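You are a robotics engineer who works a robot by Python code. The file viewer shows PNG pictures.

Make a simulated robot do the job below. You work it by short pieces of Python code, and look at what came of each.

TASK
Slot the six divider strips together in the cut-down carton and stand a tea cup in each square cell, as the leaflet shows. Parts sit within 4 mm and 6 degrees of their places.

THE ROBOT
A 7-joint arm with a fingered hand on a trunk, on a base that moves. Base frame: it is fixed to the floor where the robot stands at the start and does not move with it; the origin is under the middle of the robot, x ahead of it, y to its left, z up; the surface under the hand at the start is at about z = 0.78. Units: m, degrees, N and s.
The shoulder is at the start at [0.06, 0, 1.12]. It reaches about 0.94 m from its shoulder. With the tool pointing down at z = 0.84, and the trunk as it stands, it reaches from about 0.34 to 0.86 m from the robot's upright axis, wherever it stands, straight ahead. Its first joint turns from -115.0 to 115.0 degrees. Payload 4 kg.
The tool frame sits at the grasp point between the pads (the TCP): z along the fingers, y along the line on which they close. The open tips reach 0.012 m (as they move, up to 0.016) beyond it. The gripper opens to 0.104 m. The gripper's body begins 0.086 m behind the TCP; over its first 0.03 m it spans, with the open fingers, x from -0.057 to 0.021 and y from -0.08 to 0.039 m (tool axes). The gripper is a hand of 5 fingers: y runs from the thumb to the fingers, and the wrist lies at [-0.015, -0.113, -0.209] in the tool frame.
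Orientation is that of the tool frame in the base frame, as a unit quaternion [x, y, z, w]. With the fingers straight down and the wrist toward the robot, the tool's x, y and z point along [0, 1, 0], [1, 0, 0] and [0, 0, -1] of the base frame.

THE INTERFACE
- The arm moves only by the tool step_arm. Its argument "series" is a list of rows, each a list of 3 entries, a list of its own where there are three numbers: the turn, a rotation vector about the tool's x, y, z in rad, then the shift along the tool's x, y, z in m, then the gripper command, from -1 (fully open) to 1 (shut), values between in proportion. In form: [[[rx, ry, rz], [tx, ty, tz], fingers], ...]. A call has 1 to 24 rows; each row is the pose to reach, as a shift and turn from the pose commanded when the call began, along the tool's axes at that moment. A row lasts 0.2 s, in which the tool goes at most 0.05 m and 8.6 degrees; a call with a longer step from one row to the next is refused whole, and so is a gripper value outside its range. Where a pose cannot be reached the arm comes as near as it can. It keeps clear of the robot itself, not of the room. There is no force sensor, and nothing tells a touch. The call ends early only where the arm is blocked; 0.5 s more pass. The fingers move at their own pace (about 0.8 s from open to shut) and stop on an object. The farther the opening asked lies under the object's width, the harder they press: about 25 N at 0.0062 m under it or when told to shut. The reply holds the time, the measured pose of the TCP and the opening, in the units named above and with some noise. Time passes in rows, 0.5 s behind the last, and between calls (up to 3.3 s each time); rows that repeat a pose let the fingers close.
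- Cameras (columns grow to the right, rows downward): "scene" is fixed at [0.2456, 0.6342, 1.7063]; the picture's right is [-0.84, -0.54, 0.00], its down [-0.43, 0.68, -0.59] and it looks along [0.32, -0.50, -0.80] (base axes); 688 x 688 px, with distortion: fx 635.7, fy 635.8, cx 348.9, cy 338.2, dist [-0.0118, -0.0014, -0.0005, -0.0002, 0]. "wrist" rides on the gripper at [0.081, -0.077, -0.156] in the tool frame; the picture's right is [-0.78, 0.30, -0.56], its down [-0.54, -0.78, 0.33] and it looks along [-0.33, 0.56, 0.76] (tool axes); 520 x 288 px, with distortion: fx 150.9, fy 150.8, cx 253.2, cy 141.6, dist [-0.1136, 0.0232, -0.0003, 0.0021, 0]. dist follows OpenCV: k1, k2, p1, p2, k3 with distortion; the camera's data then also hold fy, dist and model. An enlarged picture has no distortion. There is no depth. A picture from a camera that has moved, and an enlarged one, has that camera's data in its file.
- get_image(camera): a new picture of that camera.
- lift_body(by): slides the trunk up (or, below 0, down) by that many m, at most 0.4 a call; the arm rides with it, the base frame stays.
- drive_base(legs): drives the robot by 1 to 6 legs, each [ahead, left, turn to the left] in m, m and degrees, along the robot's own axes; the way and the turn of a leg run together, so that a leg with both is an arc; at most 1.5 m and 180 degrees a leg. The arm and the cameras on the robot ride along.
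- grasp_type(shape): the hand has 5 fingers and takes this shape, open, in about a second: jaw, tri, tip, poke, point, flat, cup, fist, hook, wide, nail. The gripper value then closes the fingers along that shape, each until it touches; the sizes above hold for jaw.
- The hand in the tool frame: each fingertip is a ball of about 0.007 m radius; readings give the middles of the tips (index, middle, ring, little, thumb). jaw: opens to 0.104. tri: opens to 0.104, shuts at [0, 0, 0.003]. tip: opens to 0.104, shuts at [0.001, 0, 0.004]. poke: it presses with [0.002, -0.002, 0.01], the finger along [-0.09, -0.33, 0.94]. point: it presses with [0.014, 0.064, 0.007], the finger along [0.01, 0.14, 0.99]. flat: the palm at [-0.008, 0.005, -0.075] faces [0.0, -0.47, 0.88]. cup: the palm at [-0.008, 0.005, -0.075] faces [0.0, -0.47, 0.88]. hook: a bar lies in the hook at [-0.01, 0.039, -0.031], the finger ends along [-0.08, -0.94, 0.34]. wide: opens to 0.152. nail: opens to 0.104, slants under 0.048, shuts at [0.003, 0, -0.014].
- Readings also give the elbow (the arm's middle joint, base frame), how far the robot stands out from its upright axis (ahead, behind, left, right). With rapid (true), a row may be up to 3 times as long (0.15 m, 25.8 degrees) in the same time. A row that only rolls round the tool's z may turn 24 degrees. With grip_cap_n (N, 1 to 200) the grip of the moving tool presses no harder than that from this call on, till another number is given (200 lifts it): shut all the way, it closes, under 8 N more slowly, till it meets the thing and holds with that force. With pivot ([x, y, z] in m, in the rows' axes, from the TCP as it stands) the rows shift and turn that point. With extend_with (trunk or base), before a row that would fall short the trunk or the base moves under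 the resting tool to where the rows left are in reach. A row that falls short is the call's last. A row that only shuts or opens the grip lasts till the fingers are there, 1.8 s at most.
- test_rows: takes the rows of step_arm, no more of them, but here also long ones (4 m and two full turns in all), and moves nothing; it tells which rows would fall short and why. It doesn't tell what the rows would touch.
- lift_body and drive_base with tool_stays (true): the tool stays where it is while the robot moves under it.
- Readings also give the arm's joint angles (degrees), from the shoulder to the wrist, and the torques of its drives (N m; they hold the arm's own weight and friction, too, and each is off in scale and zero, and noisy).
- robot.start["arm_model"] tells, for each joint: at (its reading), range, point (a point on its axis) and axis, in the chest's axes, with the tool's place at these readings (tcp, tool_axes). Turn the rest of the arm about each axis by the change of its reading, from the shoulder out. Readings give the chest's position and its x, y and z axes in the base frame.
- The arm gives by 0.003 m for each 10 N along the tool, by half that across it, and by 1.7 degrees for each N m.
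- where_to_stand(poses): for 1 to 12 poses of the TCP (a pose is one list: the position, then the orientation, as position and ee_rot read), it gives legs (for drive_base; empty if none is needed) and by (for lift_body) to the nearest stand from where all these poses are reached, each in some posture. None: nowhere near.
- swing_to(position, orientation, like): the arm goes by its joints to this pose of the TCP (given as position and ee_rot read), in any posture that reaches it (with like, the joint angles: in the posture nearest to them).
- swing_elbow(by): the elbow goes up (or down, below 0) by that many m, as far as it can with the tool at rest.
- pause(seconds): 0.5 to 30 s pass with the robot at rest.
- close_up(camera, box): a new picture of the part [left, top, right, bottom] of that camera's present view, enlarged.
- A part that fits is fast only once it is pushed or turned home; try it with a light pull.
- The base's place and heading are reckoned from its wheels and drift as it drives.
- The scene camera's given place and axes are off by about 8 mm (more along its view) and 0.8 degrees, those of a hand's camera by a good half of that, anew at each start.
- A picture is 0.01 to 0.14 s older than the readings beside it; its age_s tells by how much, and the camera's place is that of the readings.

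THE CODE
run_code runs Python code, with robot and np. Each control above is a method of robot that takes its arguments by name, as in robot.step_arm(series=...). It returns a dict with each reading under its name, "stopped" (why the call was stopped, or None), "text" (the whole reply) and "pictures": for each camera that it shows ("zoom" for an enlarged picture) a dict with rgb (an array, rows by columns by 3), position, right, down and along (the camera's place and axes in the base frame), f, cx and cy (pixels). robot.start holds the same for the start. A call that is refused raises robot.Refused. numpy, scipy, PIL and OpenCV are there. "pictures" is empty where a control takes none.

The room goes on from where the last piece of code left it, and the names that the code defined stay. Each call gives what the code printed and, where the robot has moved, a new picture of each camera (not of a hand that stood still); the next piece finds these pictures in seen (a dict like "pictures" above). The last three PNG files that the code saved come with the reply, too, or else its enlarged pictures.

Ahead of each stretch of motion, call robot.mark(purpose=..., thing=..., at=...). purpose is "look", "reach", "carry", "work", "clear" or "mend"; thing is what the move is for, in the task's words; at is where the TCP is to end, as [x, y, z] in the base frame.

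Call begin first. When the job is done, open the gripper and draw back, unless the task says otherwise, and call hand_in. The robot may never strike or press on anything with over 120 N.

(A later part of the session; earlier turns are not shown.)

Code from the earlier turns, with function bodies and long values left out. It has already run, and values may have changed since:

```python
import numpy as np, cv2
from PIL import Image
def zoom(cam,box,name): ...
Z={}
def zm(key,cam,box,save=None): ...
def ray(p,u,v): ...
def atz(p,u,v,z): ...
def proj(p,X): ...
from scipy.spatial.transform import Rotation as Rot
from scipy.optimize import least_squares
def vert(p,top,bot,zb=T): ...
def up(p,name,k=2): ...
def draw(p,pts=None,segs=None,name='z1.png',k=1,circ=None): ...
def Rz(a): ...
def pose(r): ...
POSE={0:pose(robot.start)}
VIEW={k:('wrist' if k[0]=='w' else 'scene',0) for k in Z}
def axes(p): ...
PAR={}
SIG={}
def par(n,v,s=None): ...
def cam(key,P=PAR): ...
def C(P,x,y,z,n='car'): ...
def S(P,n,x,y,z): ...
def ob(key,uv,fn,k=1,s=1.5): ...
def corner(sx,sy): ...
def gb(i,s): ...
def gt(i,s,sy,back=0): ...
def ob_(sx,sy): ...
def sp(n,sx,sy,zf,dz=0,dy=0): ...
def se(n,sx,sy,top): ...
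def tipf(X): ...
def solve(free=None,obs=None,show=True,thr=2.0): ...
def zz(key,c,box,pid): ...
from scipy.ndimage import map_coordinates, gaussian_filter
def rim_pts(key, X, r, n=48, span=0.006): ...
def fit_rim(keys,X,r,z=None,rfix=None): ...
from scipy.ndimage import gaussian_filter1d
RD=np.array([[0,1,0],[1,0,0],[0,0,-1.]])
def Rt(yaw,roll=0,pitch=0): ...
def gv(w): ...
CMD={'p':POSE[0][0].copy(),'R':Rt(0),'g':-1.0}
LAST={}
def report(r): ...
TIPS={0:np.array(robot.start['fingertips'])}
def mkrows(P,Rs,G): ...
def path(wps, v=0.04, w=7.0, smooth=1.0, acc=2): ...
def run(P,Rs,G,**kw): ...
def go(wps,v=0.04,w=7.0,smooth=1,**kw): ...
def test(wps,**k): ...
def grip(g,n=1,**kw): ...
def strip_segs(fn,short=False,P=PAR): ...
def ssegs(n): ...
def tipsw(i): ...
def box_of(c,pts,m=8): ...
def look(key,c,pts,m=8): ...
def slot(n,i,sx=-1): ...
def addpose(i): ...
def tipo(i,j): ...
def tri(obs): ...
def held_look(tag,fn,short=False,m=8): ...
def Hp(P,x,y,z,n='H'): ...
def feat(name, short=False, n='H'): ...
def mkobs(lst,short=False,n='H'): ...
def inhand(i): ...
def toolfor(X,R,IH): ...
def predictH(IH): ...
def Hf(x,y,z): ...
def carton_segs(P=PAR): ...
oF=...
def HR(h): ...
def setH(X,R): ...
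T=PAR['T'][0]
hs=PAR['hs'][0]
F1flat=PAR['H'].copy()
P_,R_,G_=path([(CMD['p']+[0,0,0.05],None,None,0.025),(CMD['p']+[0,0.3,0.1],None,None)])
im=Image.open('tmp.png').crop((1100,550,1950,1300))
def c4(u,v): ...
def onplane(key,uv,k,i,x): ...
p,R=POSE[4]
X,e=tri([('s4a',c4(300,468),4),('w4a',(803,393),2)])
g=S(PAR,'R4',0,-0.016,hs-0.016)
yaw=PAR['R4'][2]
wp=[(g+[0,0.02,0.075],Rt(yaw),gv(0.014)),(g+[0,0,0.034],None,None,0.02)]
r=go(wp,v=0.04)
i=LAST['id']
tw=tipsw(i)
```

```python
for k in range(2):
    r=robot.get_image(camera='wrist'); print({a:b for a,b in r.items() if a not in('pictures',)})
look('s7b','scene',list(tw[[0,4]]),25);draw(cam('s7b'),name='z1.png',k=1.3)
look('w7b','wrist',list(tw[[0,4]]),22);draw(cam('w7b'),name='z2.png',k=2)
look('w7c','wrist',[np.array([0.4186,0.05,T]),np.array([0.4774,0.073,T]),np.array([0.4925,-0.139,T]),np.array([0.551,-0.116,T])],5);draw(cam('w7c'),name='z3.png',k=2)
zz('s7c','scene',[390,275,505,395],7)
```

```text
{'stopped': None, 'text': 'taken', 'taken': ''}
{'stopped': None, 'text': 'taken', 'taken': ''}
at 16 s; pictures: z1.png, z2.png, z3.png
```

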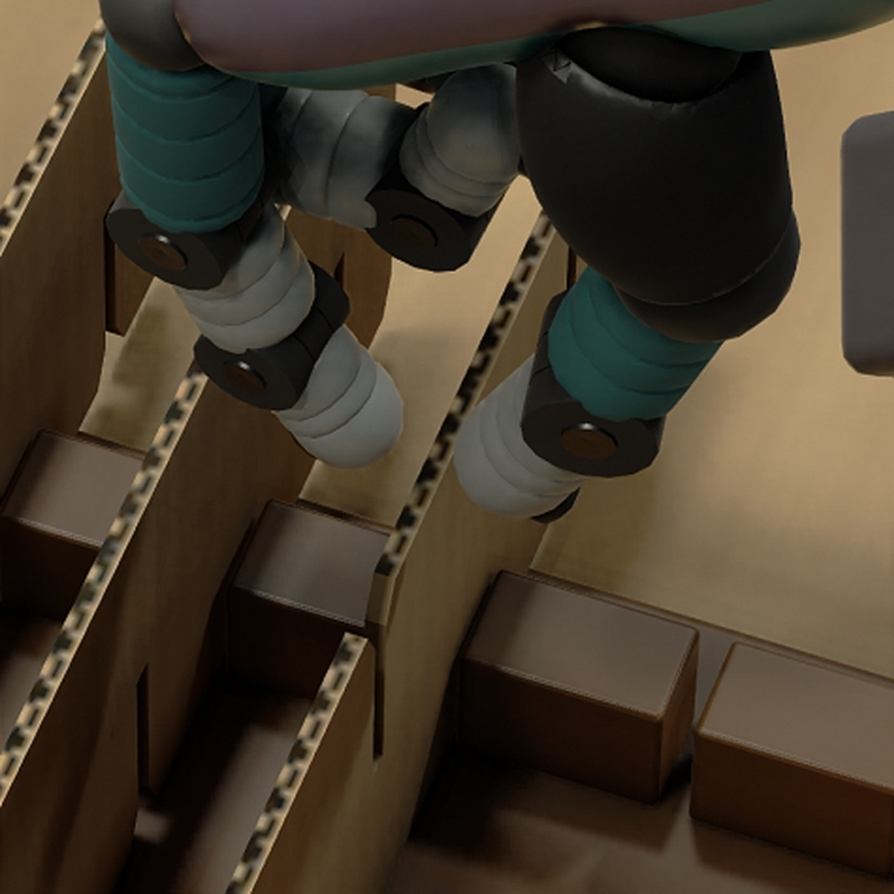

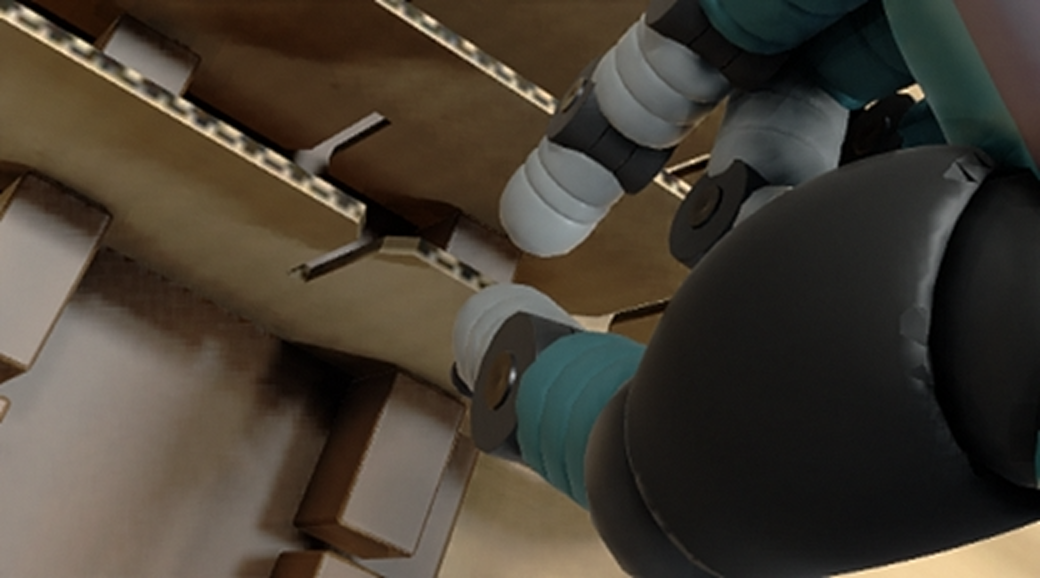

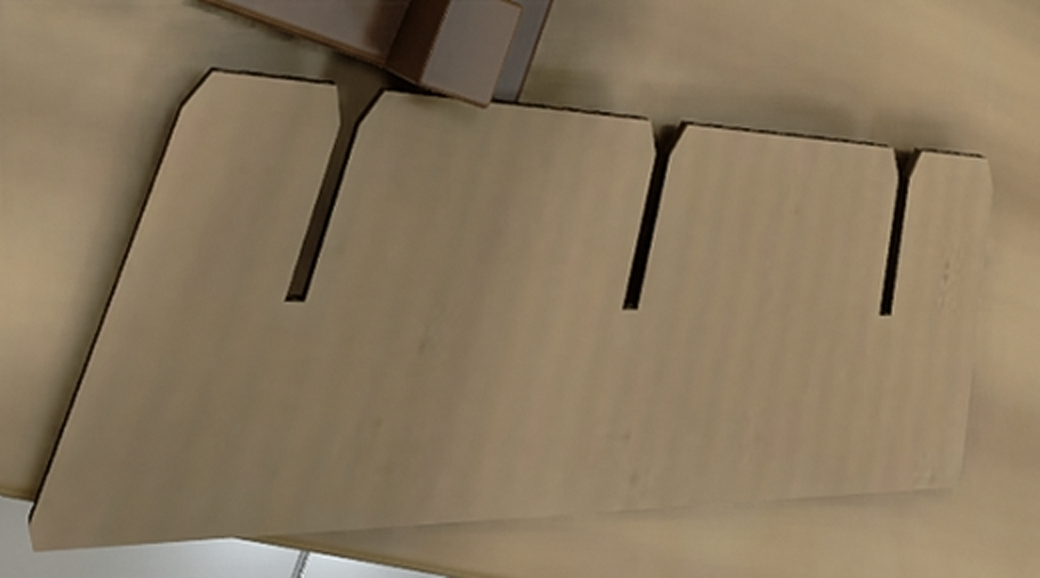

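```python
p,R=POSE[7]
def inS(n,X): return Rz(PAR[n][2]).T@(X-S(PAR,n,0,0,hs))
for n,a,b in [('index',(351,415),(552,207)),('thumb',(507,462),(510,340)),('DIP',(243,376),(572,100)),('IP',(588,441),(502,380))]:
    X,e=tri([('s7b',a,1.3),('w7b',b,2)]);print(n,R.T@(X-p),inS('R4',X),e)
X,e=tri([('s7b',(163,254),1.3),('w7b',(572,97),2)]);print(R.T@(X-p),e)
X,e=tri([('s7b',(378,762),1.3),('w7b',(296,277),2)]);print('slot',inS('R4',X),e)
par('H',F1flat,[0.1]*3+[1,1,1])
oF2=mkobs([('w7c',2,{'s+1':(294,302),'s0':(630,310),'s-1':(885,316),'t+':(212,71),'e+':(181,109),'t-':(987,158),'e-':(994,183)})])
solve(['H'],oF[:4]+oF2);print(np.degrees(PAR['H'][3:]))
for y in(0.1015,0,-0.1015): print(Hf(-0.0015,y,0),Hf(-0.0015,y,hs))
F1flat=PAR.pop('H')
draw(cam('s7c'),name='z1.png',k=1.5)
```

```text
index [0.     0.0109 0.0033] [ 0.0086 -0.0159  0.0147] 0.00021775403413909253
thumb [-0.0016 -0.0088  0.0054] [-0.0111 -0.0175  0.0126] 0.00014599428340766202
DIP [ 0.0069  0.0222 -0.0068] [ 0.02   -0.0089  0.0248] 0.000807978976048486
IP [ 0.0092 -0.0225 -0.0184] [-0.0247 -0.0067  0.0363] 0.00033065702510954296
[-0.0038  0.0345  0.0006] 0.009116908765341977
slot [-0.0019  0.0007 -0.0318] 0.00048732556291892256
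H [ 0.4543 -0.0405  0.7844  0.3707 -0.0031  1.481 ] +- [0.0002 0.0011 0.0016 0.0031 0.0133 0.0311]
rms 1.1884930757945822
   2 s5b [243.1667 107.1667] [1.5916 4.5065]
   3 s5b [267.8333 103.8333] [-1.3732  3.4802]
   6 w7c [442.25 157.75] [ 3.7229 -0.4307]
[21.2385 -0.1756 84.853 ]
[0.4174 0.054  0.7856] [0.4764 0.077  0.7913]
[ 0.4542 -0.0406  0.7859] [ 0.5132 -0.0176  0.7916]
[ 0.491  -0.1352  0.7862] [ 0.55   -0.1122  0.7919]
at 16 s; pictures: z1.png
```

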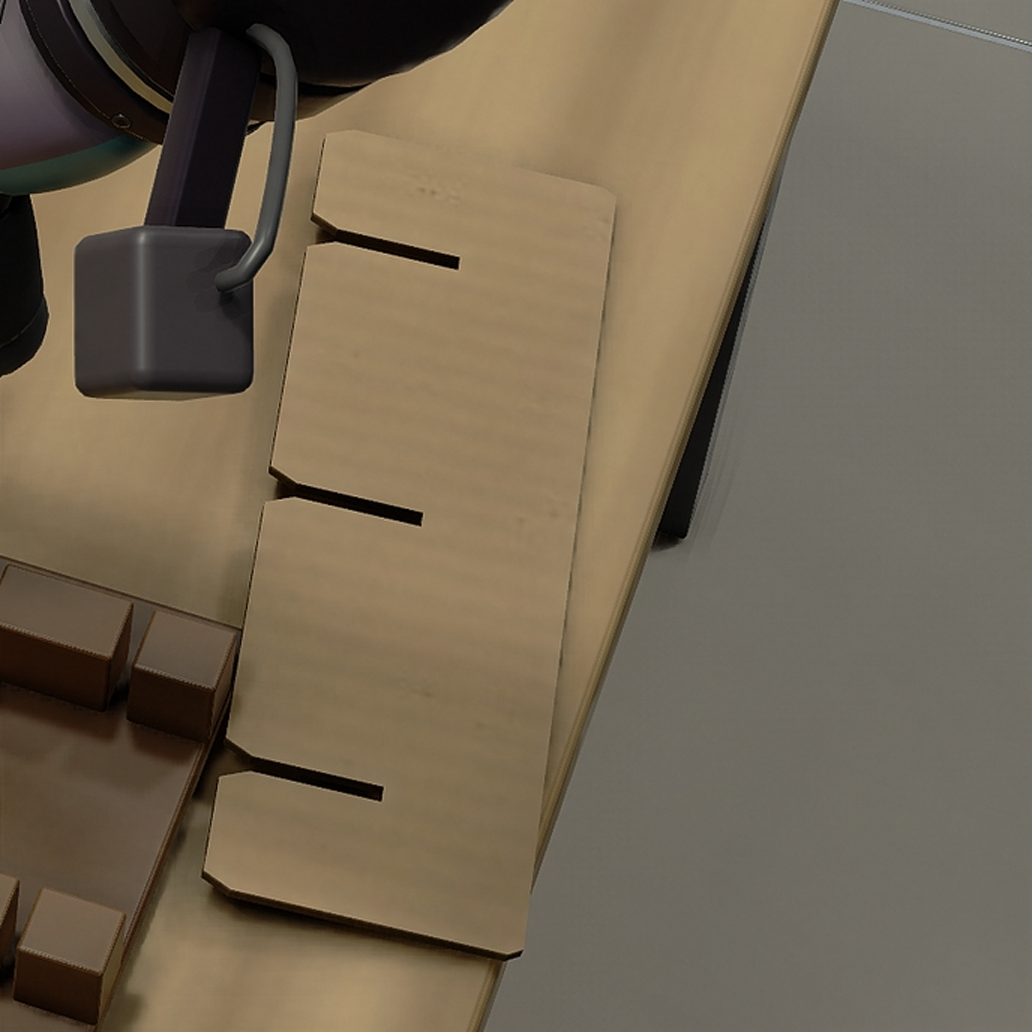

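```python
ex=Rz(PAR['R4'][2])[:,0]
p1=CMD['p']+ex*0.001; p1[2]=0.843
r=go([(p1+[0,0,0.02],None,None),(p1,None,None)],v=0.01)
r=grip(1,1,grip_cap_n=5)
def tipview(tag,sg=None,m=25):
    tw=tipsw(LAST['id'])[[0,4]]
    look('s'+tag,'scene',list(tw),m);draw(cam('s'+tag),name='z1.png',k=1.3,segs=sg)
    look('w'+tag,'wrist',list(tw),22);draw(cam('w'+tag),name='z2.png',k=2,segs=sg)
tipview('9a')
look('w9b','wrist',list(tipsw(LAST['id'])[[0,4]])+[S(PAR,'R4',0,0.1,0),S(PAR,'R4',0,0.1,hs)],10);draw(cam('w9b'),segs=ssegs('R4'),name='z3.png',k=2)
```

```text
id 8 t 17.3 pos [0.5741 0.0726 0.8423] err mm [ 0.4334 -0.8264 -0.7   ] rot err [-0.0727 -0.0886 -0.0157] gap 0.0154 stopped None
 tips [[0.0009, 0.0142, 0.0048], [-0.0085, -0.0039, -0.0467], [-0.0251, -0.0071, -0.0556], [-0.0372, -0.0082, -0.0616], [0.0003, -0.0154, 0.0026]] 
 q [15.0, 48.6, 24.6, 108.3, 38.9, -14.3, -56.6] tq [0.48, -18.26, 3.08, -3.97, -0.22, -0.52, 0.04]
id 9 t 18.5 pos [0.5741 0.0725 0.8424] err mm [ 0.4334 -0.9264 -0.6   ] rot err [-0.0727 -0.0886 -0.0157] gap 0.0009 stopped None
 tips [[0.0015, 0.006, 0.0042], [-0.0089, -0.0039, -0.0503], [-0.0252, -0.0068, -0.0576], [-0.0359, -0.0075, -0.0646], [-0.0001, -0.0085, 0.0034]] 
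 q [15.0, 48.5, 24.7, 108.3, 38.9, -14.3, -56.5] tq [0.34, -17.6, 2.78, -3.85, -0.09, -0.47, -0.04]
at 19 s; pictures: scene, wrist, z1.png, z2.png, z3.png
```

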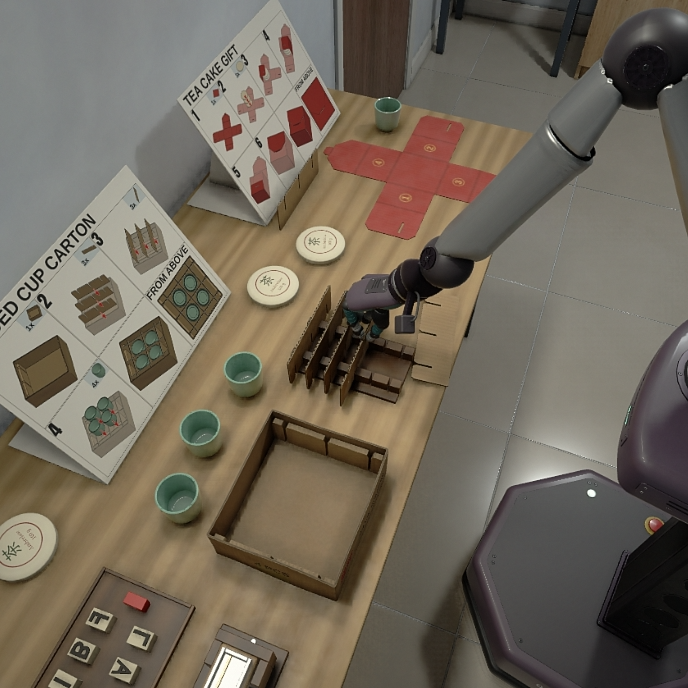

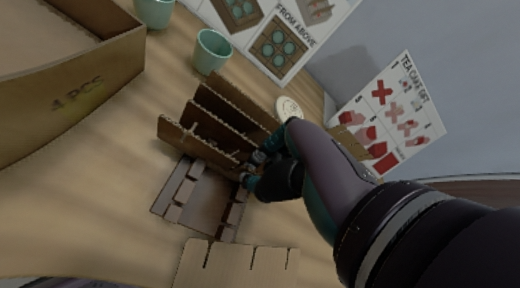

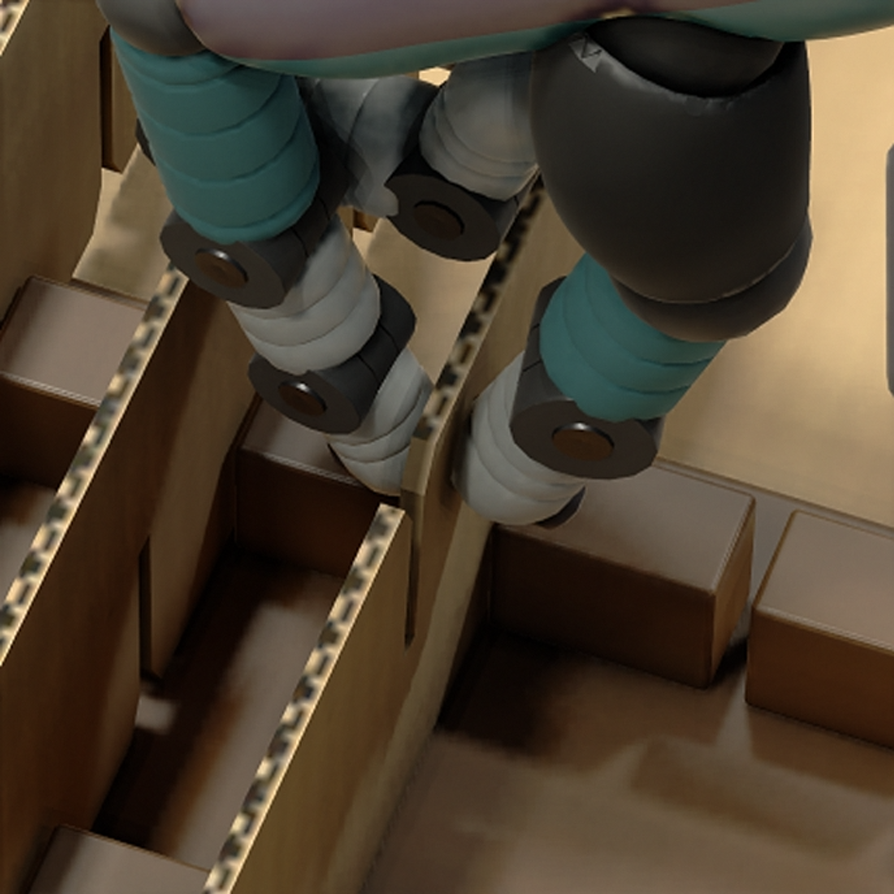

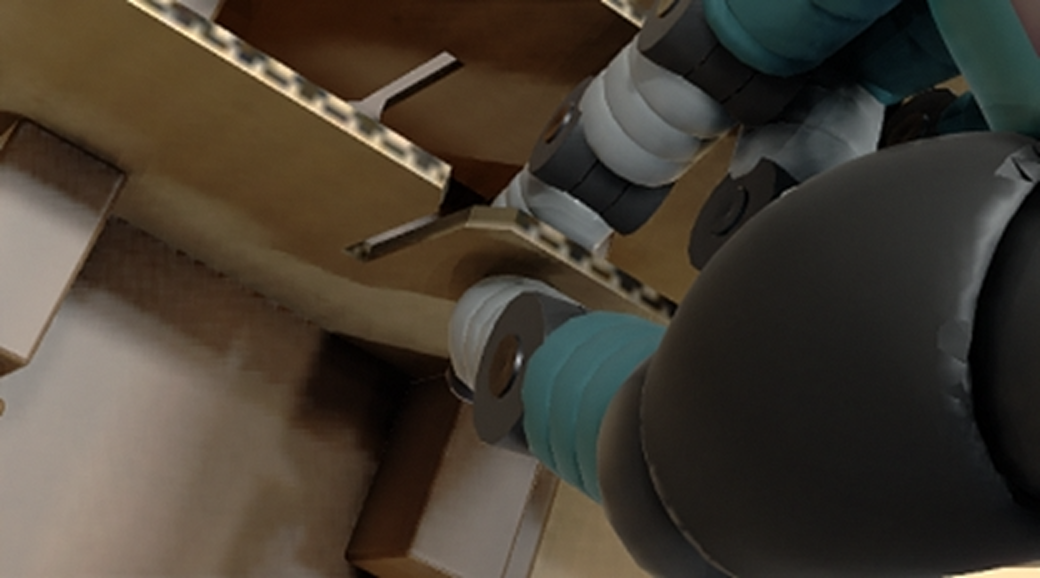

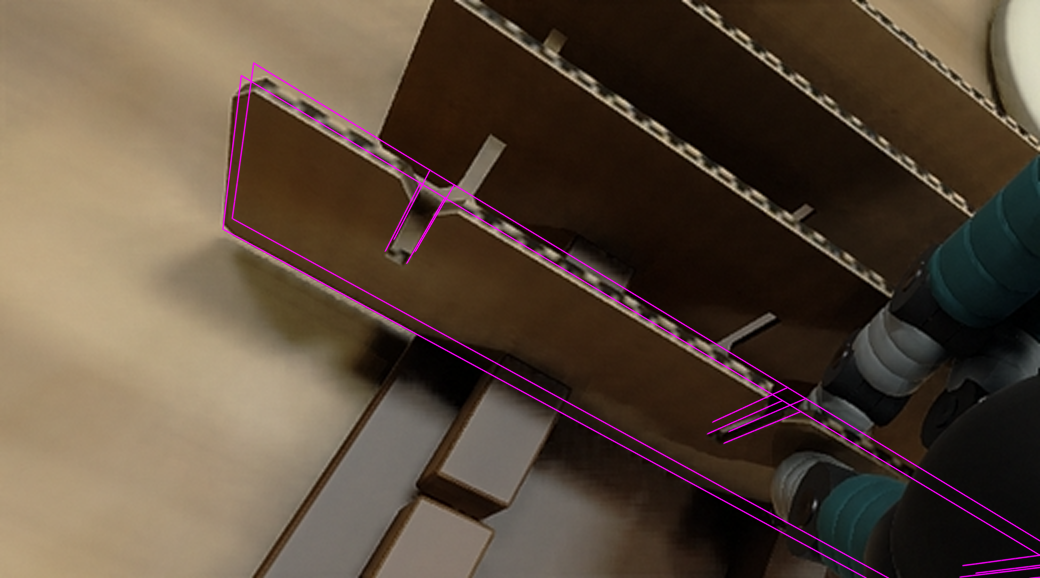

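```python
robot.mark(purpose='carry',thing='slots-up divider strip, from the rack to the middle grooves of the carton',at=[0.503,0.352,0.84])
p0=CMD['p'].copy()
r=run([p0+[0,0,0.003],p0+[0,0,0.007],p0+[0,0,0.010]],[CMD['R']]*3,[1]*3)
tipview('10a')
sg=[(a+[0,0,0.01],b+[0,0,0.01]) for a,b in ssegs('R4')]
look('w10b','wrist',list(tipsw(LAST['id'])[[0,4]])+[S(PAR,'R4',0,0.1,0),S(PAR,'R4',0,0.1,hs+0.01)],10);draw(cam('w10b'),segs=sg,name='z3.png',k=2)
```

```text
id 10 t 19.6 pos [0.5728 0.0722 0.8529] err mm [-0.8666 -1.2264 -0.1   ] rot err [-0.0727 -0.0886 -0.0157] gap 0.0002 stopped None
 tips [[0.0016, 0.0056, 0.0037], [-0.0082, -0.0025, -0.057], [-0.0257, -0.0053, -0.0637], [-0.0366, -0.006, -0.0688], [0.0003, -0.008, 0.0035]] 
 q [14.2, 46.7, 23.5, 108.6, 40.2, -12.8, -56.7] tq [-0.47, -17.93, 2.45, -3.96, 0.0, -0.34, -0.06]
at 20 s; pictures: scene, wrist, z1.png, z2.png, z3.png
```

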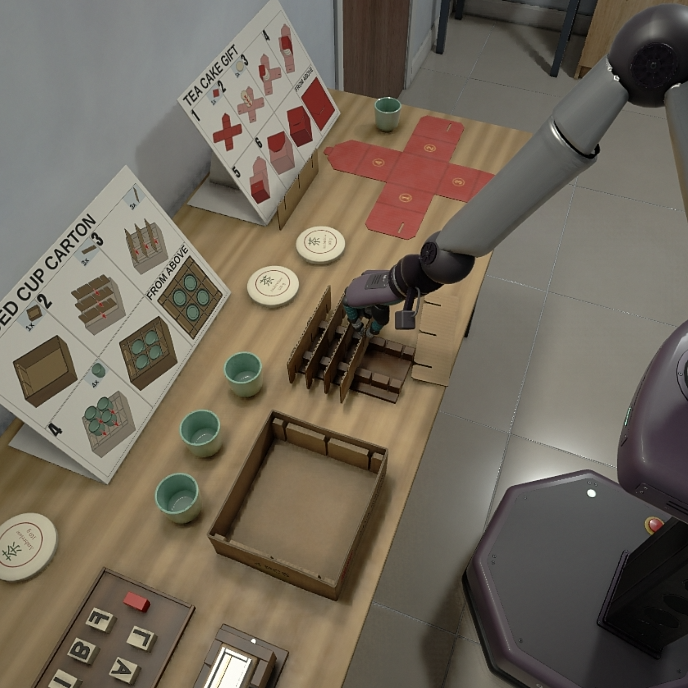

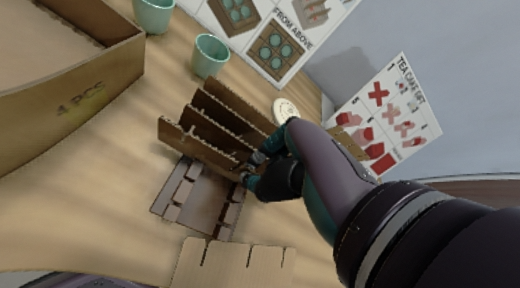

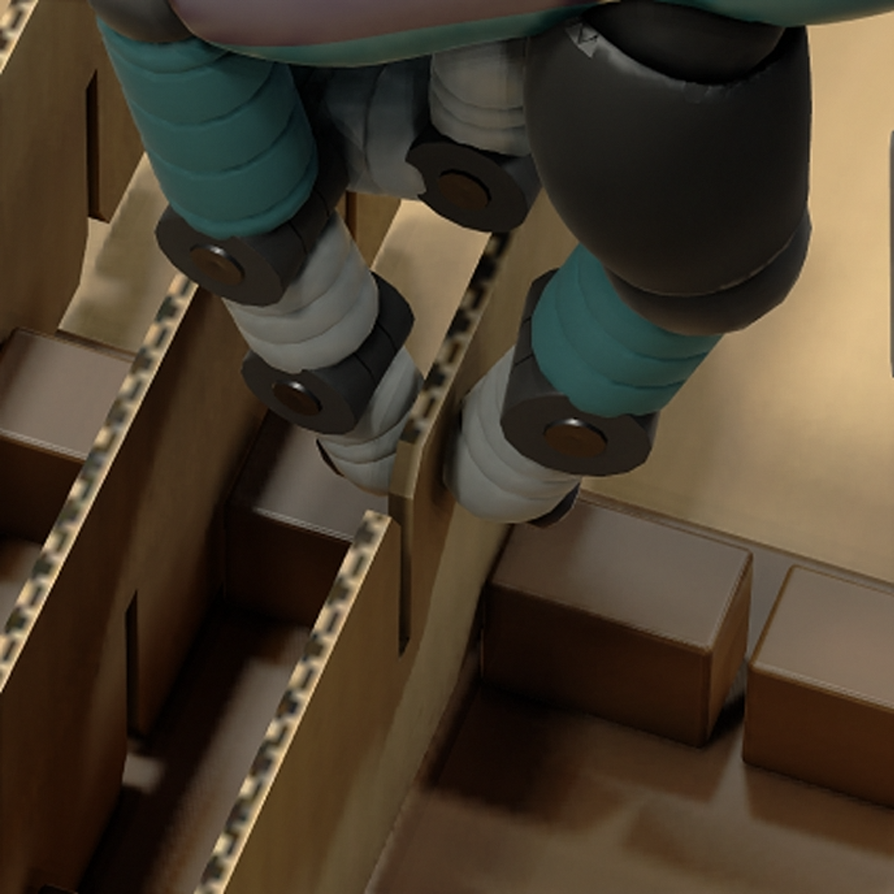

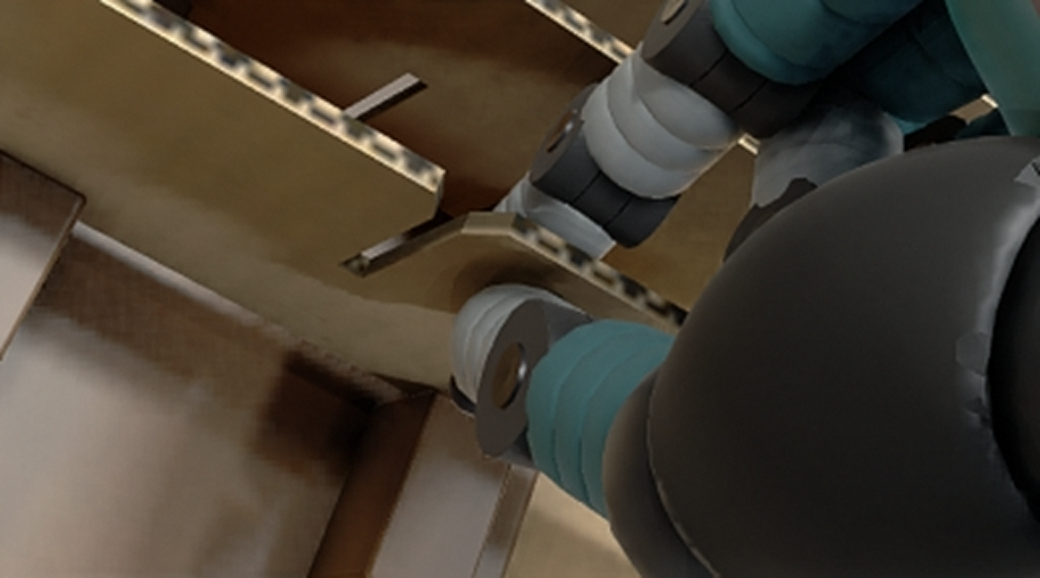

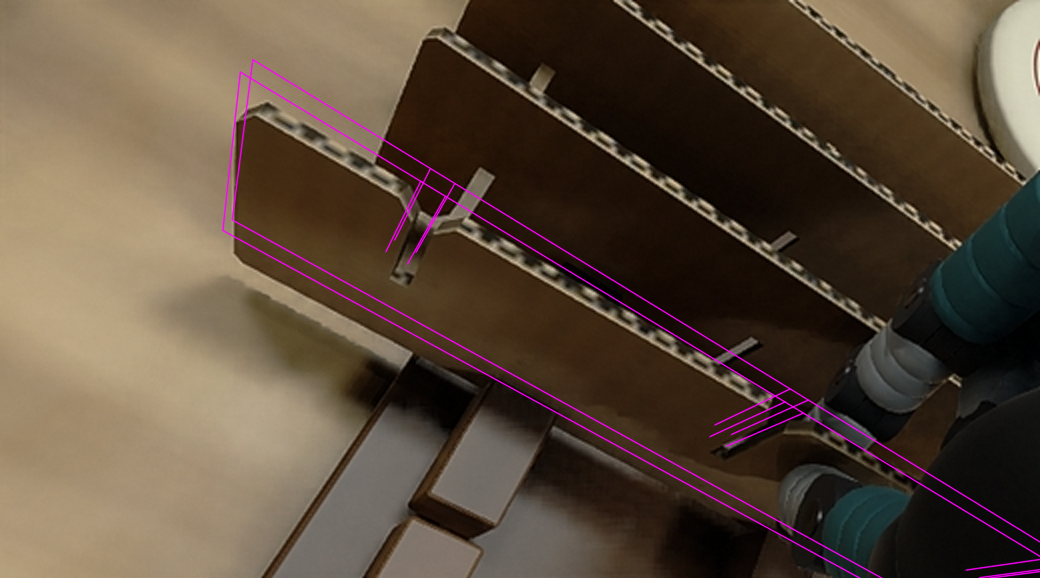

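```python
p0=CMD['p'].copy()
r=run([p0+[0,0,0.006],p0+[0,0,0.014],p0+[0,0,0.022]],[CMD['R']]*3,[1]*3)
tw=tipsw(LAST['id'])[[0,4]]
pts=[S(PAR,'R4',0,y,z+0.032) for y in(-0.1,0.1) for z in(0,hs)]
look('s11a','scene',pts,10);draw(cam('s11a'),name='z1.png',k=1.5)
look('w11a','wrist',list(tw)+pts[2:],12);draw(cam('w11a'),name='z2.png',k=2)
```

```text
id 11 t 20.6 pos [0.5714 0.0729 0.8752] err mm [-2.2666 -0.5264  0.2   ] rot err [-0.0727 -0.0886 -0.0157] gap 0.0002 stopped None
 tips [[0.0016, 0.0056, 0.0037], [-0.0082, -0.0025, -0.057], [-0.0257, -0.0053, -0.0637], [-0.0366, -0.006, -0.0688], [0.0003, -0.008, 0.0035]] 
 q [11.3, 42.2, 20.1, 109.2, 43.3, -9.1, -56.9] tq [-0.53, -17.52, 2.06, -5.15, 0.03, -0.34, -0.07]
at 21 s; pictures: scene, wrist, z1.png, z2.png
```

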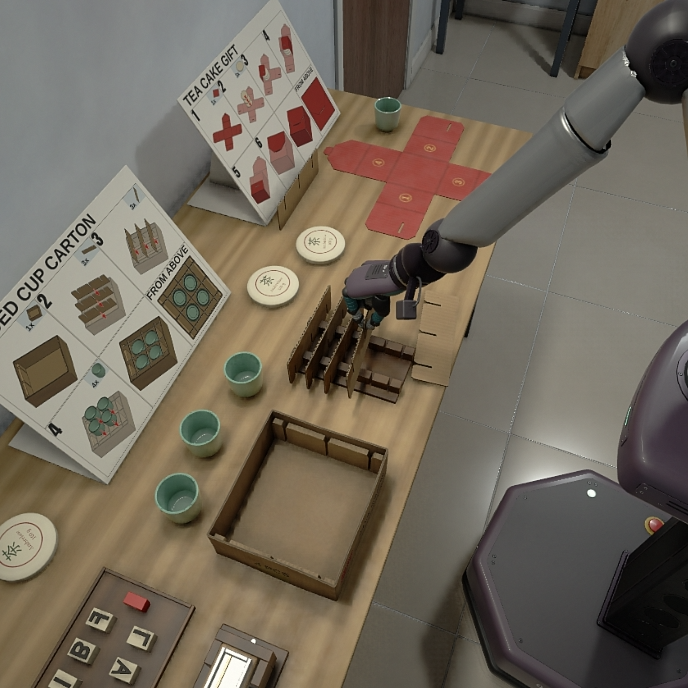

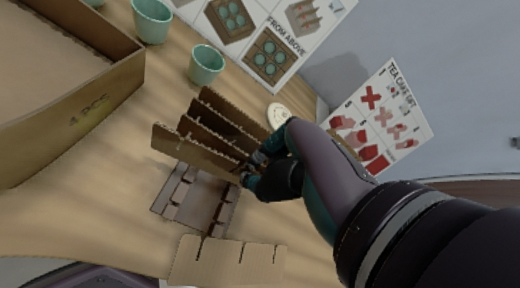

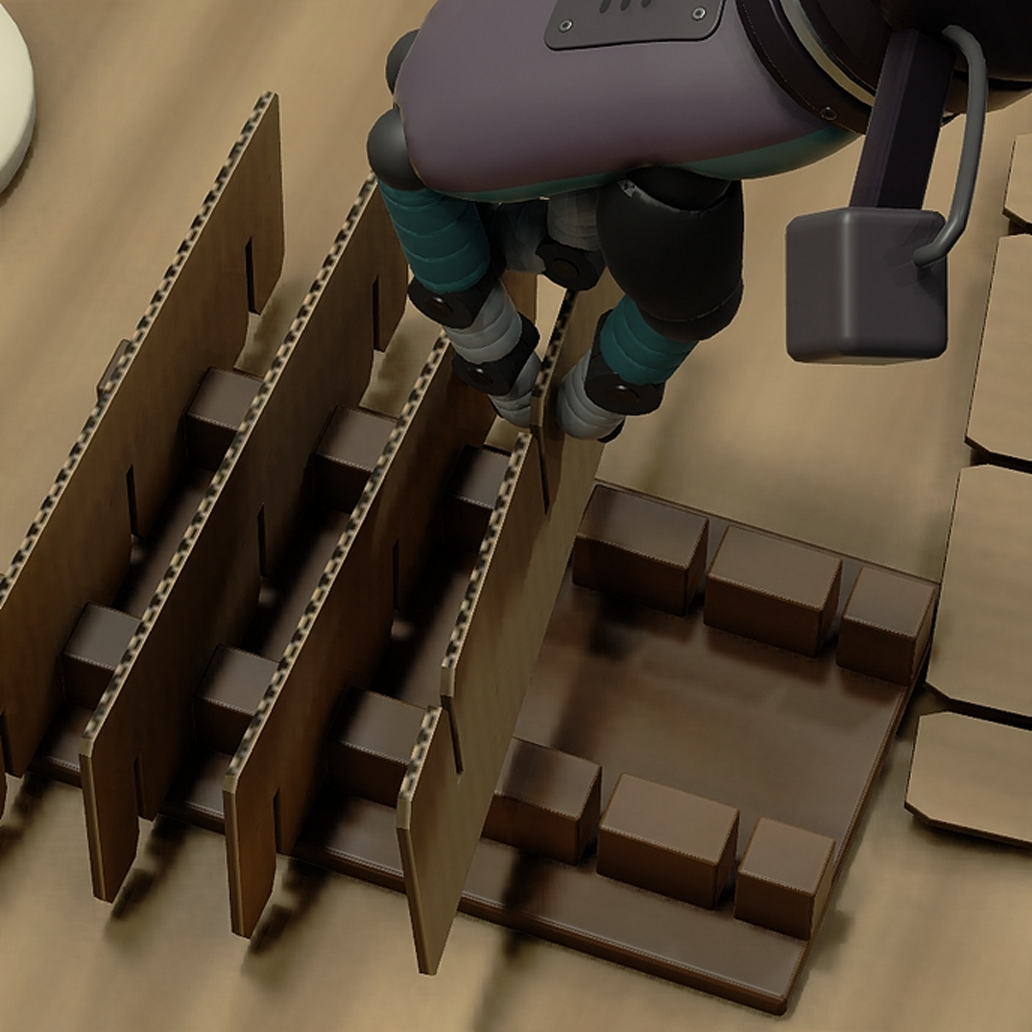

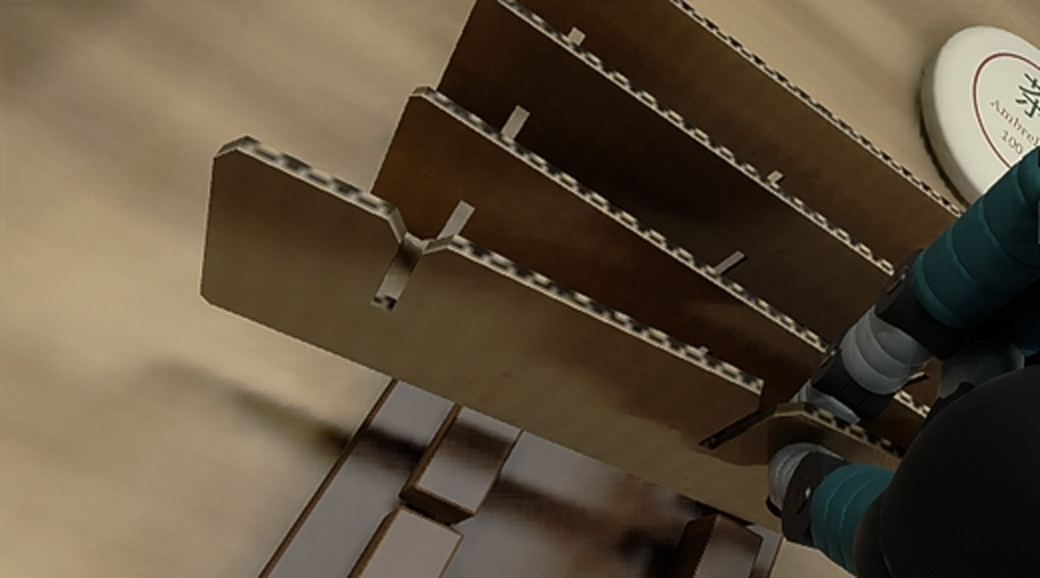

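```python
def feat(name,short=False,n='H'):
    def f(P):
        sx=1 if name.endswith('f') else -1; nm=name.rstrip('f'); x=sx*P['t'][0]/2
        L=(P['L2'] if short else P['L1'])[0]/2; h=P['hs'][0]; c=P['c2'] if short else P['c1']; b=P['c1'] if short else P['c2']
        if nm[0]=='s': return Hp(P,x,int(nm[1:])*P['pitch'][0],(h-P['sd'][0]) if short else P['sd'][0],n)
        sy=1 if nm[1]=='+' else -1
        if nm[0]=='e': return Hp(P,x,sy*L,h-c[1],n)
        if nm[0]=='t': return Hp(P,x,sy*(L-c[0]),h,n)
        if nm[0]=='b': return Hp(P,x,sy*(L-b[0]),0,n)
        if nm[0]=='c': return Hp(P,x,sy*L,b[1],n)
    return f
setH(S(PAR,'R4',0,0,0.032),Rz(PAR['R4'][2]))
o=mkobs([('w11a',2,{'s+1':(380,307),'s0':(705,447),'e+':(214,159),'t+':(239,148),'c+':(201,292),'b+':(211,304)}),('s11a',1.5,{'e+':(410,829),'e+f':(397,826),'b+':(434,975),'b+f':(421,972),'s+1':(460,772),'s0':(547,510)})])
solve(['H'],o); print(np.degrees(PAR['H'][3:]))
IH=inhand(11); print(IH[0],np.degrees(Rot.from_matrix(RD@IH[1]).as_rotvec()))
pc,Rc=toolfor(C(PAR,0,0,PAR['cdim'][2]+0.010),Rz(PAR['car'][2]),IH); print(pc,np.degrees(Rot.from_matrix(Rc@RD.T).as_rotvec()))
p0=CMD['p'].copy()
wp=[(p0+[-0.01,0.01,0.055],None,None,0.022),(pc+[0.01,-0.12,0.02],Rc,None),(pc+[0,-0.02,0.015],Rc,None),(pc,Rc,None,0.02)]
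r=go(wp,v=0.035)
def hover_look(tag,short=False):
    L=0.09 if short else 0.1
    pts=[Hf(0,y,z) for y in(-L,L) for z in(0,hs)]
    look('s'+tag+'a','scene',[Hf(0,L,0),Hf(0,L,hs),Hf(0,-0.01,0),Hf(0,-0.01,hs),Hf(0,L,-0.04)],14);draw(cam('s'+tag+'a'),name='z1.png',k=1.5)
    look('w'+tag+'a','wrist',[Hf(0,L,0),Hf(0,L,hs),Hf(0,-0.01,0),Hf(0,-0.01,hs),Hf(0,L,-0.04)],10);draw(cam('w'+tag+'a'),name='z2.png',k=2)
    look('w'+tag+'b','wrist',[Hf(0,-L,0),Hf(0,-L,-0.08),Hf(-0.09,-L,0),Hf(-0.09,-L,-0.08),Hf(0,0,0)],8);draw(cam('w'+tag+'b'),name='z3.png',k=2)
predictH(IH);hover_look('12')
```

```text
H [ 0.564   0.0861  0.8236  0.2913 -0.0164  0.0797] +- [0.0005 0.0003 0.0006 0.0048 0.0057 0.0078]
rms 0.9415522980361878
   8 s11a [289.1667 649.8333] [ 0.1693 -3.71  ]
   9 s11a [280.5    647.8333] [ 0.3267 -3.409 ]
   10 s11a [306.5 514.5] [-0.7597  3.6848]
[16.6877 -0.9411  4.566 ]
[ 0.0145 -0.0048  0.0516] [-1.0633  4.5866  5.3674]
[0.5024 0.3518 0.9209] [ 1.5132 -4.4589  6.0107]
id 12 t 23.9 pos [0.5012 0.3505 0.9213] err mm [-1.1853 -1.2596  0.4288] rot err [ 0.0311  0.0015 -0.0897] gap 0.0002 stopped None
 tips [[0.0003, 0.0052, 0.0041], [-0.0082, -0.0025, -0.057], [-0.0245, -0.0045, -0.0637], [-0.0366, -0.006, -0.0688], [0.0003, -0.008, 0.0035]] 
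 q [-41.7, 39.4, 4.6, 101.0, 97.4, -26.7, -68.1] tq [-0.11, -17.73, 0.09, -6.11, -0.33, -0.23, -0.02]
at 24 s; pictures: scene, wrist, z1.png, z2.png, z3.png
```

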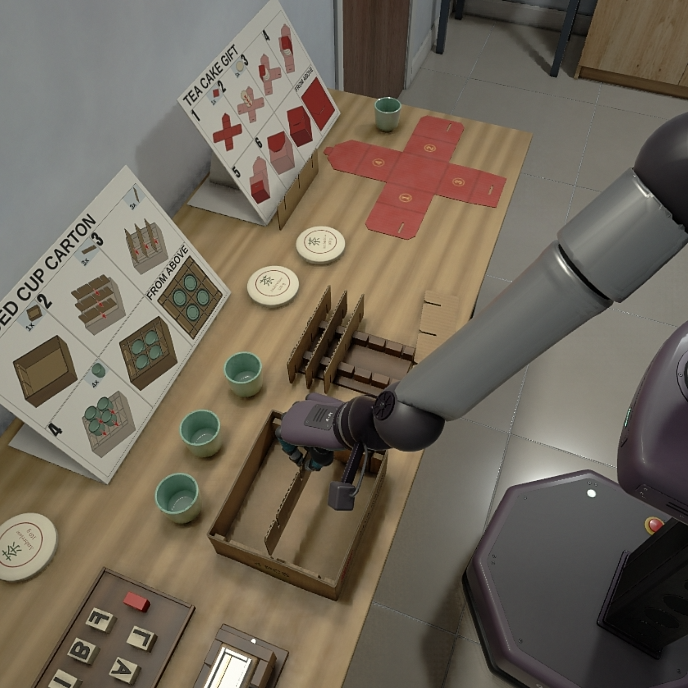

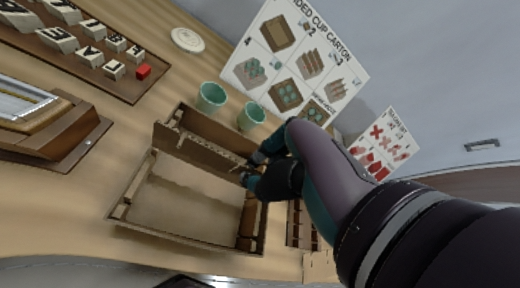

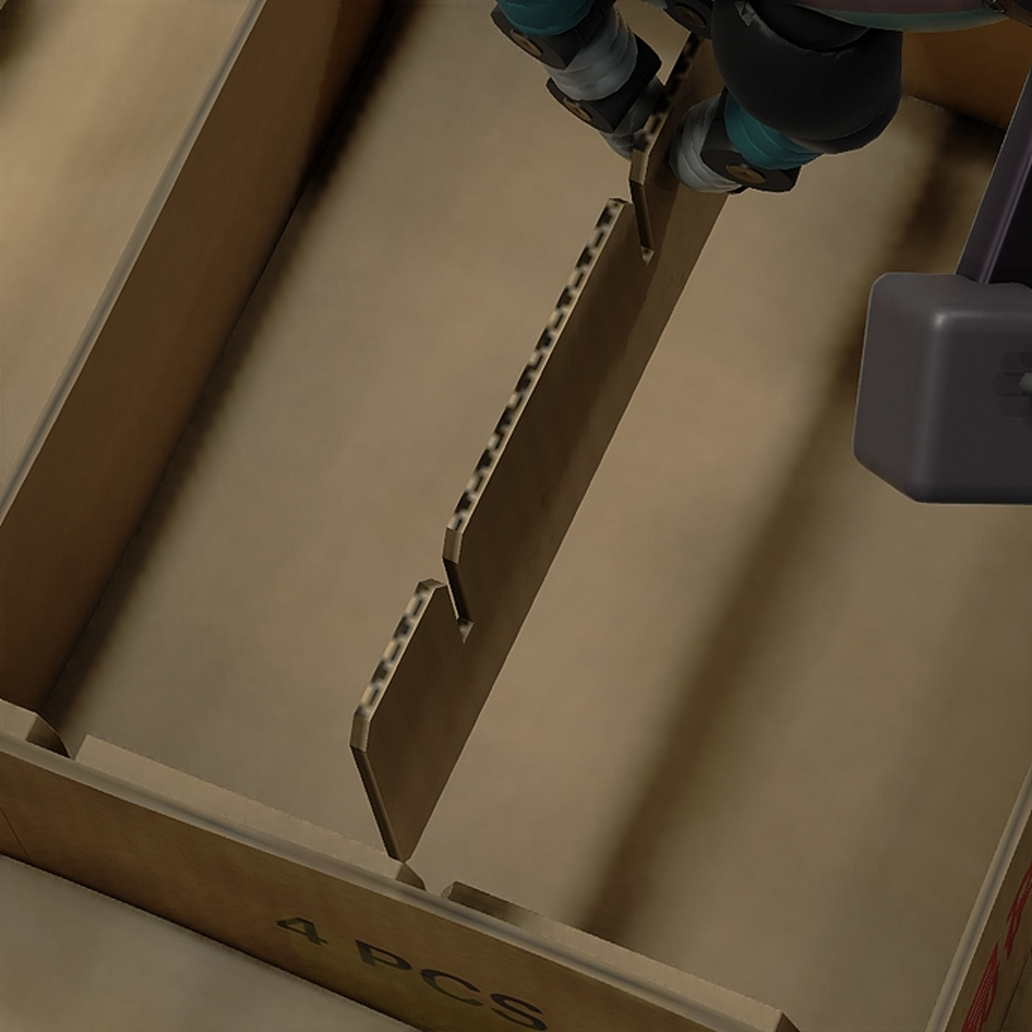

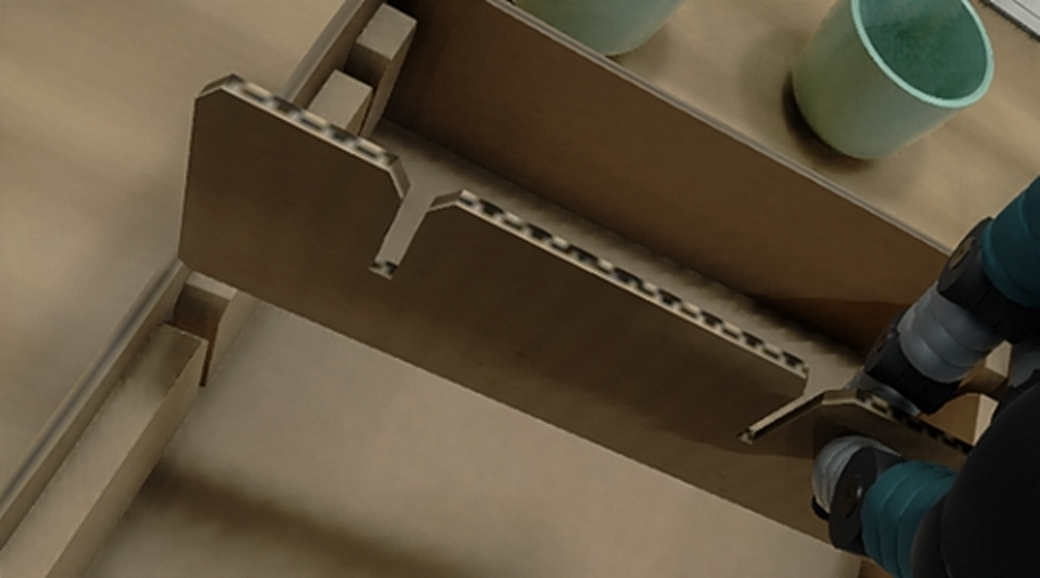

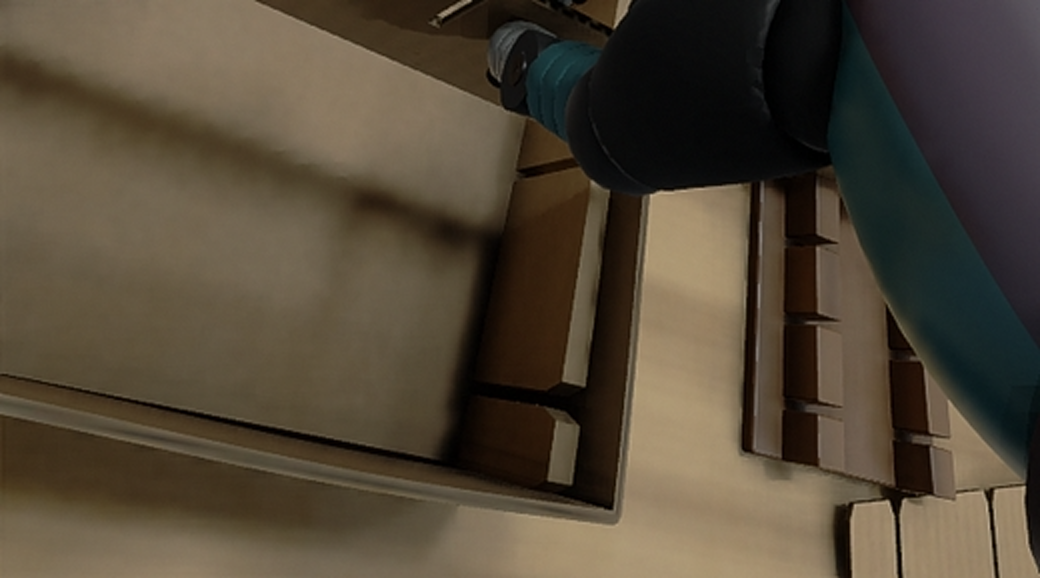

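```python
def edge_obs(key,fa,fb,n=12,rng=3.0,s=0.8,t0=0.08,t1=0.92,minG=3.0):
    p=cam(key);img=gaussian_filter(p['rgb'].astype(float),(0.8,0.8,0));out=[]
    A,B=fa(PAR),fb(PAR);a,b=proj(p,np.array([A,B]));d=(b-a)/np.linalg.norm(b-a);nn=np.array([-d[1],d[0]])
    for t in np.linspace(t0,t1,n):
        c=proj(p,A+(B-A)*t)[0]
        if c.min()<8 or c[0]>img.shape[1]-9 or c[1]>img.shape[0]-9: continue
        ss=np.arange(-rng-1,rng+1.01,0.25);al=np.arange(-4,4.1,1)
        Q=c+ss[:,None,None]*nn+al[None,:,None]*d
        v=np.stack([map_coordinates(img[:,:,ch],[Q[...,1],Q[...,0]],order=1).mean(1) for ch in range(3)],1)
        gm=np.linalg.norm(np.gradient(gaussian_filter1d(v,1.5,axis=0),axis=0),axis=1)*4;j=4+np.argmax(gm[4:-4])
        if gm[j]<minG or j in(4,len(ss)-5): continue
        out.append((key,c+ss[j]*nn,fa,fb,s))
    return out
def solve2(names,obs,eobs=(),show=True):
    def unpack(x):
        P=dict(PAR);i=0
        for n in names: P[n]=x[i:i+len(PAR[n])];i+=len(PAR[n])
        return P
    def res(x):
        P=unpack(x);cams={};r=[];L={}
        for key,uv,fn,s in obs:
            if key not in cams: cams[key]=cam(key,P)
            r.append((proj(cams[key],fn(P))[0]-uv)/s)
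        for key,uv,fa,fb,s in eobs:
            if key not in cams: cams[key]=cam(key,P)
            kk=(key,id(fa),id(fb))
            if kk not in L: L[kk]=proj(cams[key],np.array([fa(P),fb(P)]))
            a,b=L[kk];d=(b-a)/np.linalg.norm(b-a);r.append([(d[0]*(uv-a)[1]-d[1]*(uv-a)[0])/s])
        for n in names:
            m,s=SIG[n]
            if s is not None: r.append((P[n]-m)/s)
        return np.concatenate(r)
    o=least_squares(res,np.concatenate([PAR[n] for n in names]),loss='soft_l1',x_scale=0.001,max_nfev=60)
    PAR.update(unpack(o.x));r=res(o.x);SD=unpack(np.sqrt(np.abs(np.diag(np.linalg.pinv(o.jac.T@o.jac)))))
    if show:
        for n in names: print(n,PAR[n],'+-',SD[n])
        k=2*len(obs);print('rms pts',np.sqrt(np.mean(r[:k]**2)) if k else 0,'edges',np.sqrt(np.mean(r[k:k+len(eobs)]**2)) if len(eobs) else 0,len(eobs))
        for i,(key,uv,fn,s) in enumerate(obs):
            if np.abs(r[2*i:2*i+2]).max()>2.5: print('  ',i,key,uv,r[2*i:2*i+2]*s)
def pob(key,k,lst,s=2.5): return [(key,(np.array(uv,float)+0.5)/k-0.5,fn,s/k) for uv,fn in lst]
def inC(X): return Rz(PAR['car'][2]).T@(X-C(PAR,0,0,0))
def rel(short=False):
    L=(PAR['L2'] if short else PAR['L1'])[0]/2
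    for y in(L,0,-L): print('  y %+.2f bottom'%y,inC(Hf(0,y,0))*1000,'top',inC(Hf(0,y,hs))*1000)
    print('  angles',np.degrees(PAR['H'][3:]-[PAR['car'][2],0,0]))
addpose(12);SIG['dp12']=(np.zeros(6),np.array([0.001]*3+[np.radians(0.25)]*3))
oc=pob('w12a',2,[((373,88),gt(1,-1,1)),((335,69),gt(1,-1,1,1)),((391,58),gt(1,1,1)),((356,39),gt(1,1,1,1)),((228,299),gt(0,1,1)),((185,283),gt(0,1,1,1)),((207,340),gt(0,-1,1)),((158,323),gt(0,-1,1,1))])+pob('w12b',2,[((562,382),gt(-1,1,-1)),((586,387),gt(-1,1,-1,1)),((556,420),gt(-1,-1,-1)),((579,425),gt(-1,-1,-1,1)),((613,510),corner(-1,-1))])
o=mkobs([('w12a',2,{'s+1':(379,274),'s0':(744,440),'e+':(195,99),'t+':(224,87),'c+':(178,256),'b+':(189,269)}),('s12a',1.5,{'e+':(365,752),'e+f':(350,747),'b+':(404,863),'s+1':(468,634),'s0':(649,258),'t+':(371,714)})])
solve2(['H','dp12'],o+oc);rel()
eo=[]
for key in('w12a','s12a'): eo+=edge_obs(key,feat('b+'),feat('b-'),n=24,t0=0.03,t1=0.52)
eo+=edge_obs('w12a',feat('c+'),feat('e+'),n=6)+edge_obs('s12a',feat('c+f'),feat('e+f'),n=6)
solve2(['H','dp12'],o+oc,eo);rel()
draw(cam('s12a'),segs=strip_segs(Hf)+carton_segs(),name='z1.png',k=1.5);draw(cam('w12a'),segs=strip_segs(Hf)+carton_segs(),name='z2.png',k=2)
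```

```text
H [ 0.4966  0.3663  0.8695  0.1761 -0.0062  0.0113] +- [0.0004 0.0003 0.0008 0.0042 0.0053 0.0074]
dp12 [-0.0013  0.0006  0.0005 -0.0012  0.003   0.0009] +- [0.0003 0.0003 0.0004 0.0029 0.0033 0.0017]
rms pts 0.930792282238697 edges 0 0
   8 s12a [269.1667 575.1667] [ 5.9828 -5.5496]
   11 s12a [247.1667 475.8333] [-0.7628  4.4436]
  y +0.10 bottom [ -1.2756 101.312   85.5777] top [ -0.5497 101.6885 149.1404]
  y +0.00 bottom [-3.5684 -0.222  86.2053] top [ -2.8425   0.1545 149.768 ]
  y -0.10 bottom [  -5.8612 -101.756    86.833 ] top [  -5.1353 -101.3795  150.3957]
  angles [-1.2936 -0.3541  0.6465]
H [ 0.4967  0.3666  0.8687  0.1746 -0.0017  0.0098] +- [0.0002 0.0002 0.0008 0.0016 0.0042 0.0038]
dp12 [-0.001   0.0008  0.0005 -0.0019  0.0049  0.0004] +- [0.0003 0.0004 0.0004 0.0031 0.0035 0.0016]
rms pts 0.9739067987080824 edges 0.26688353958137684 60
   8 s12a [269.1667 575.1667] [ 4.5117 -4.5112]
   11 s12a [247.1667 475.8333] [-1.4147  4.6038]
  y +0.10 bottom [ -0.974  101.6095  85.3101] top [ -0.3474 101.7013 148.8748]
  y +0.00 bottom [-3.4164  0.0772 85.4808] top [ -2.7899   0.169  149.0456]
  y -0.10 bottom [  -5.8589 -101.4551   85.6516] top [  -5.2323 -101.3633  149.2163]
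  angles [-1.378  -0.0963  0.5626]
at 24 s; pictures: z1.png, z2.png
```

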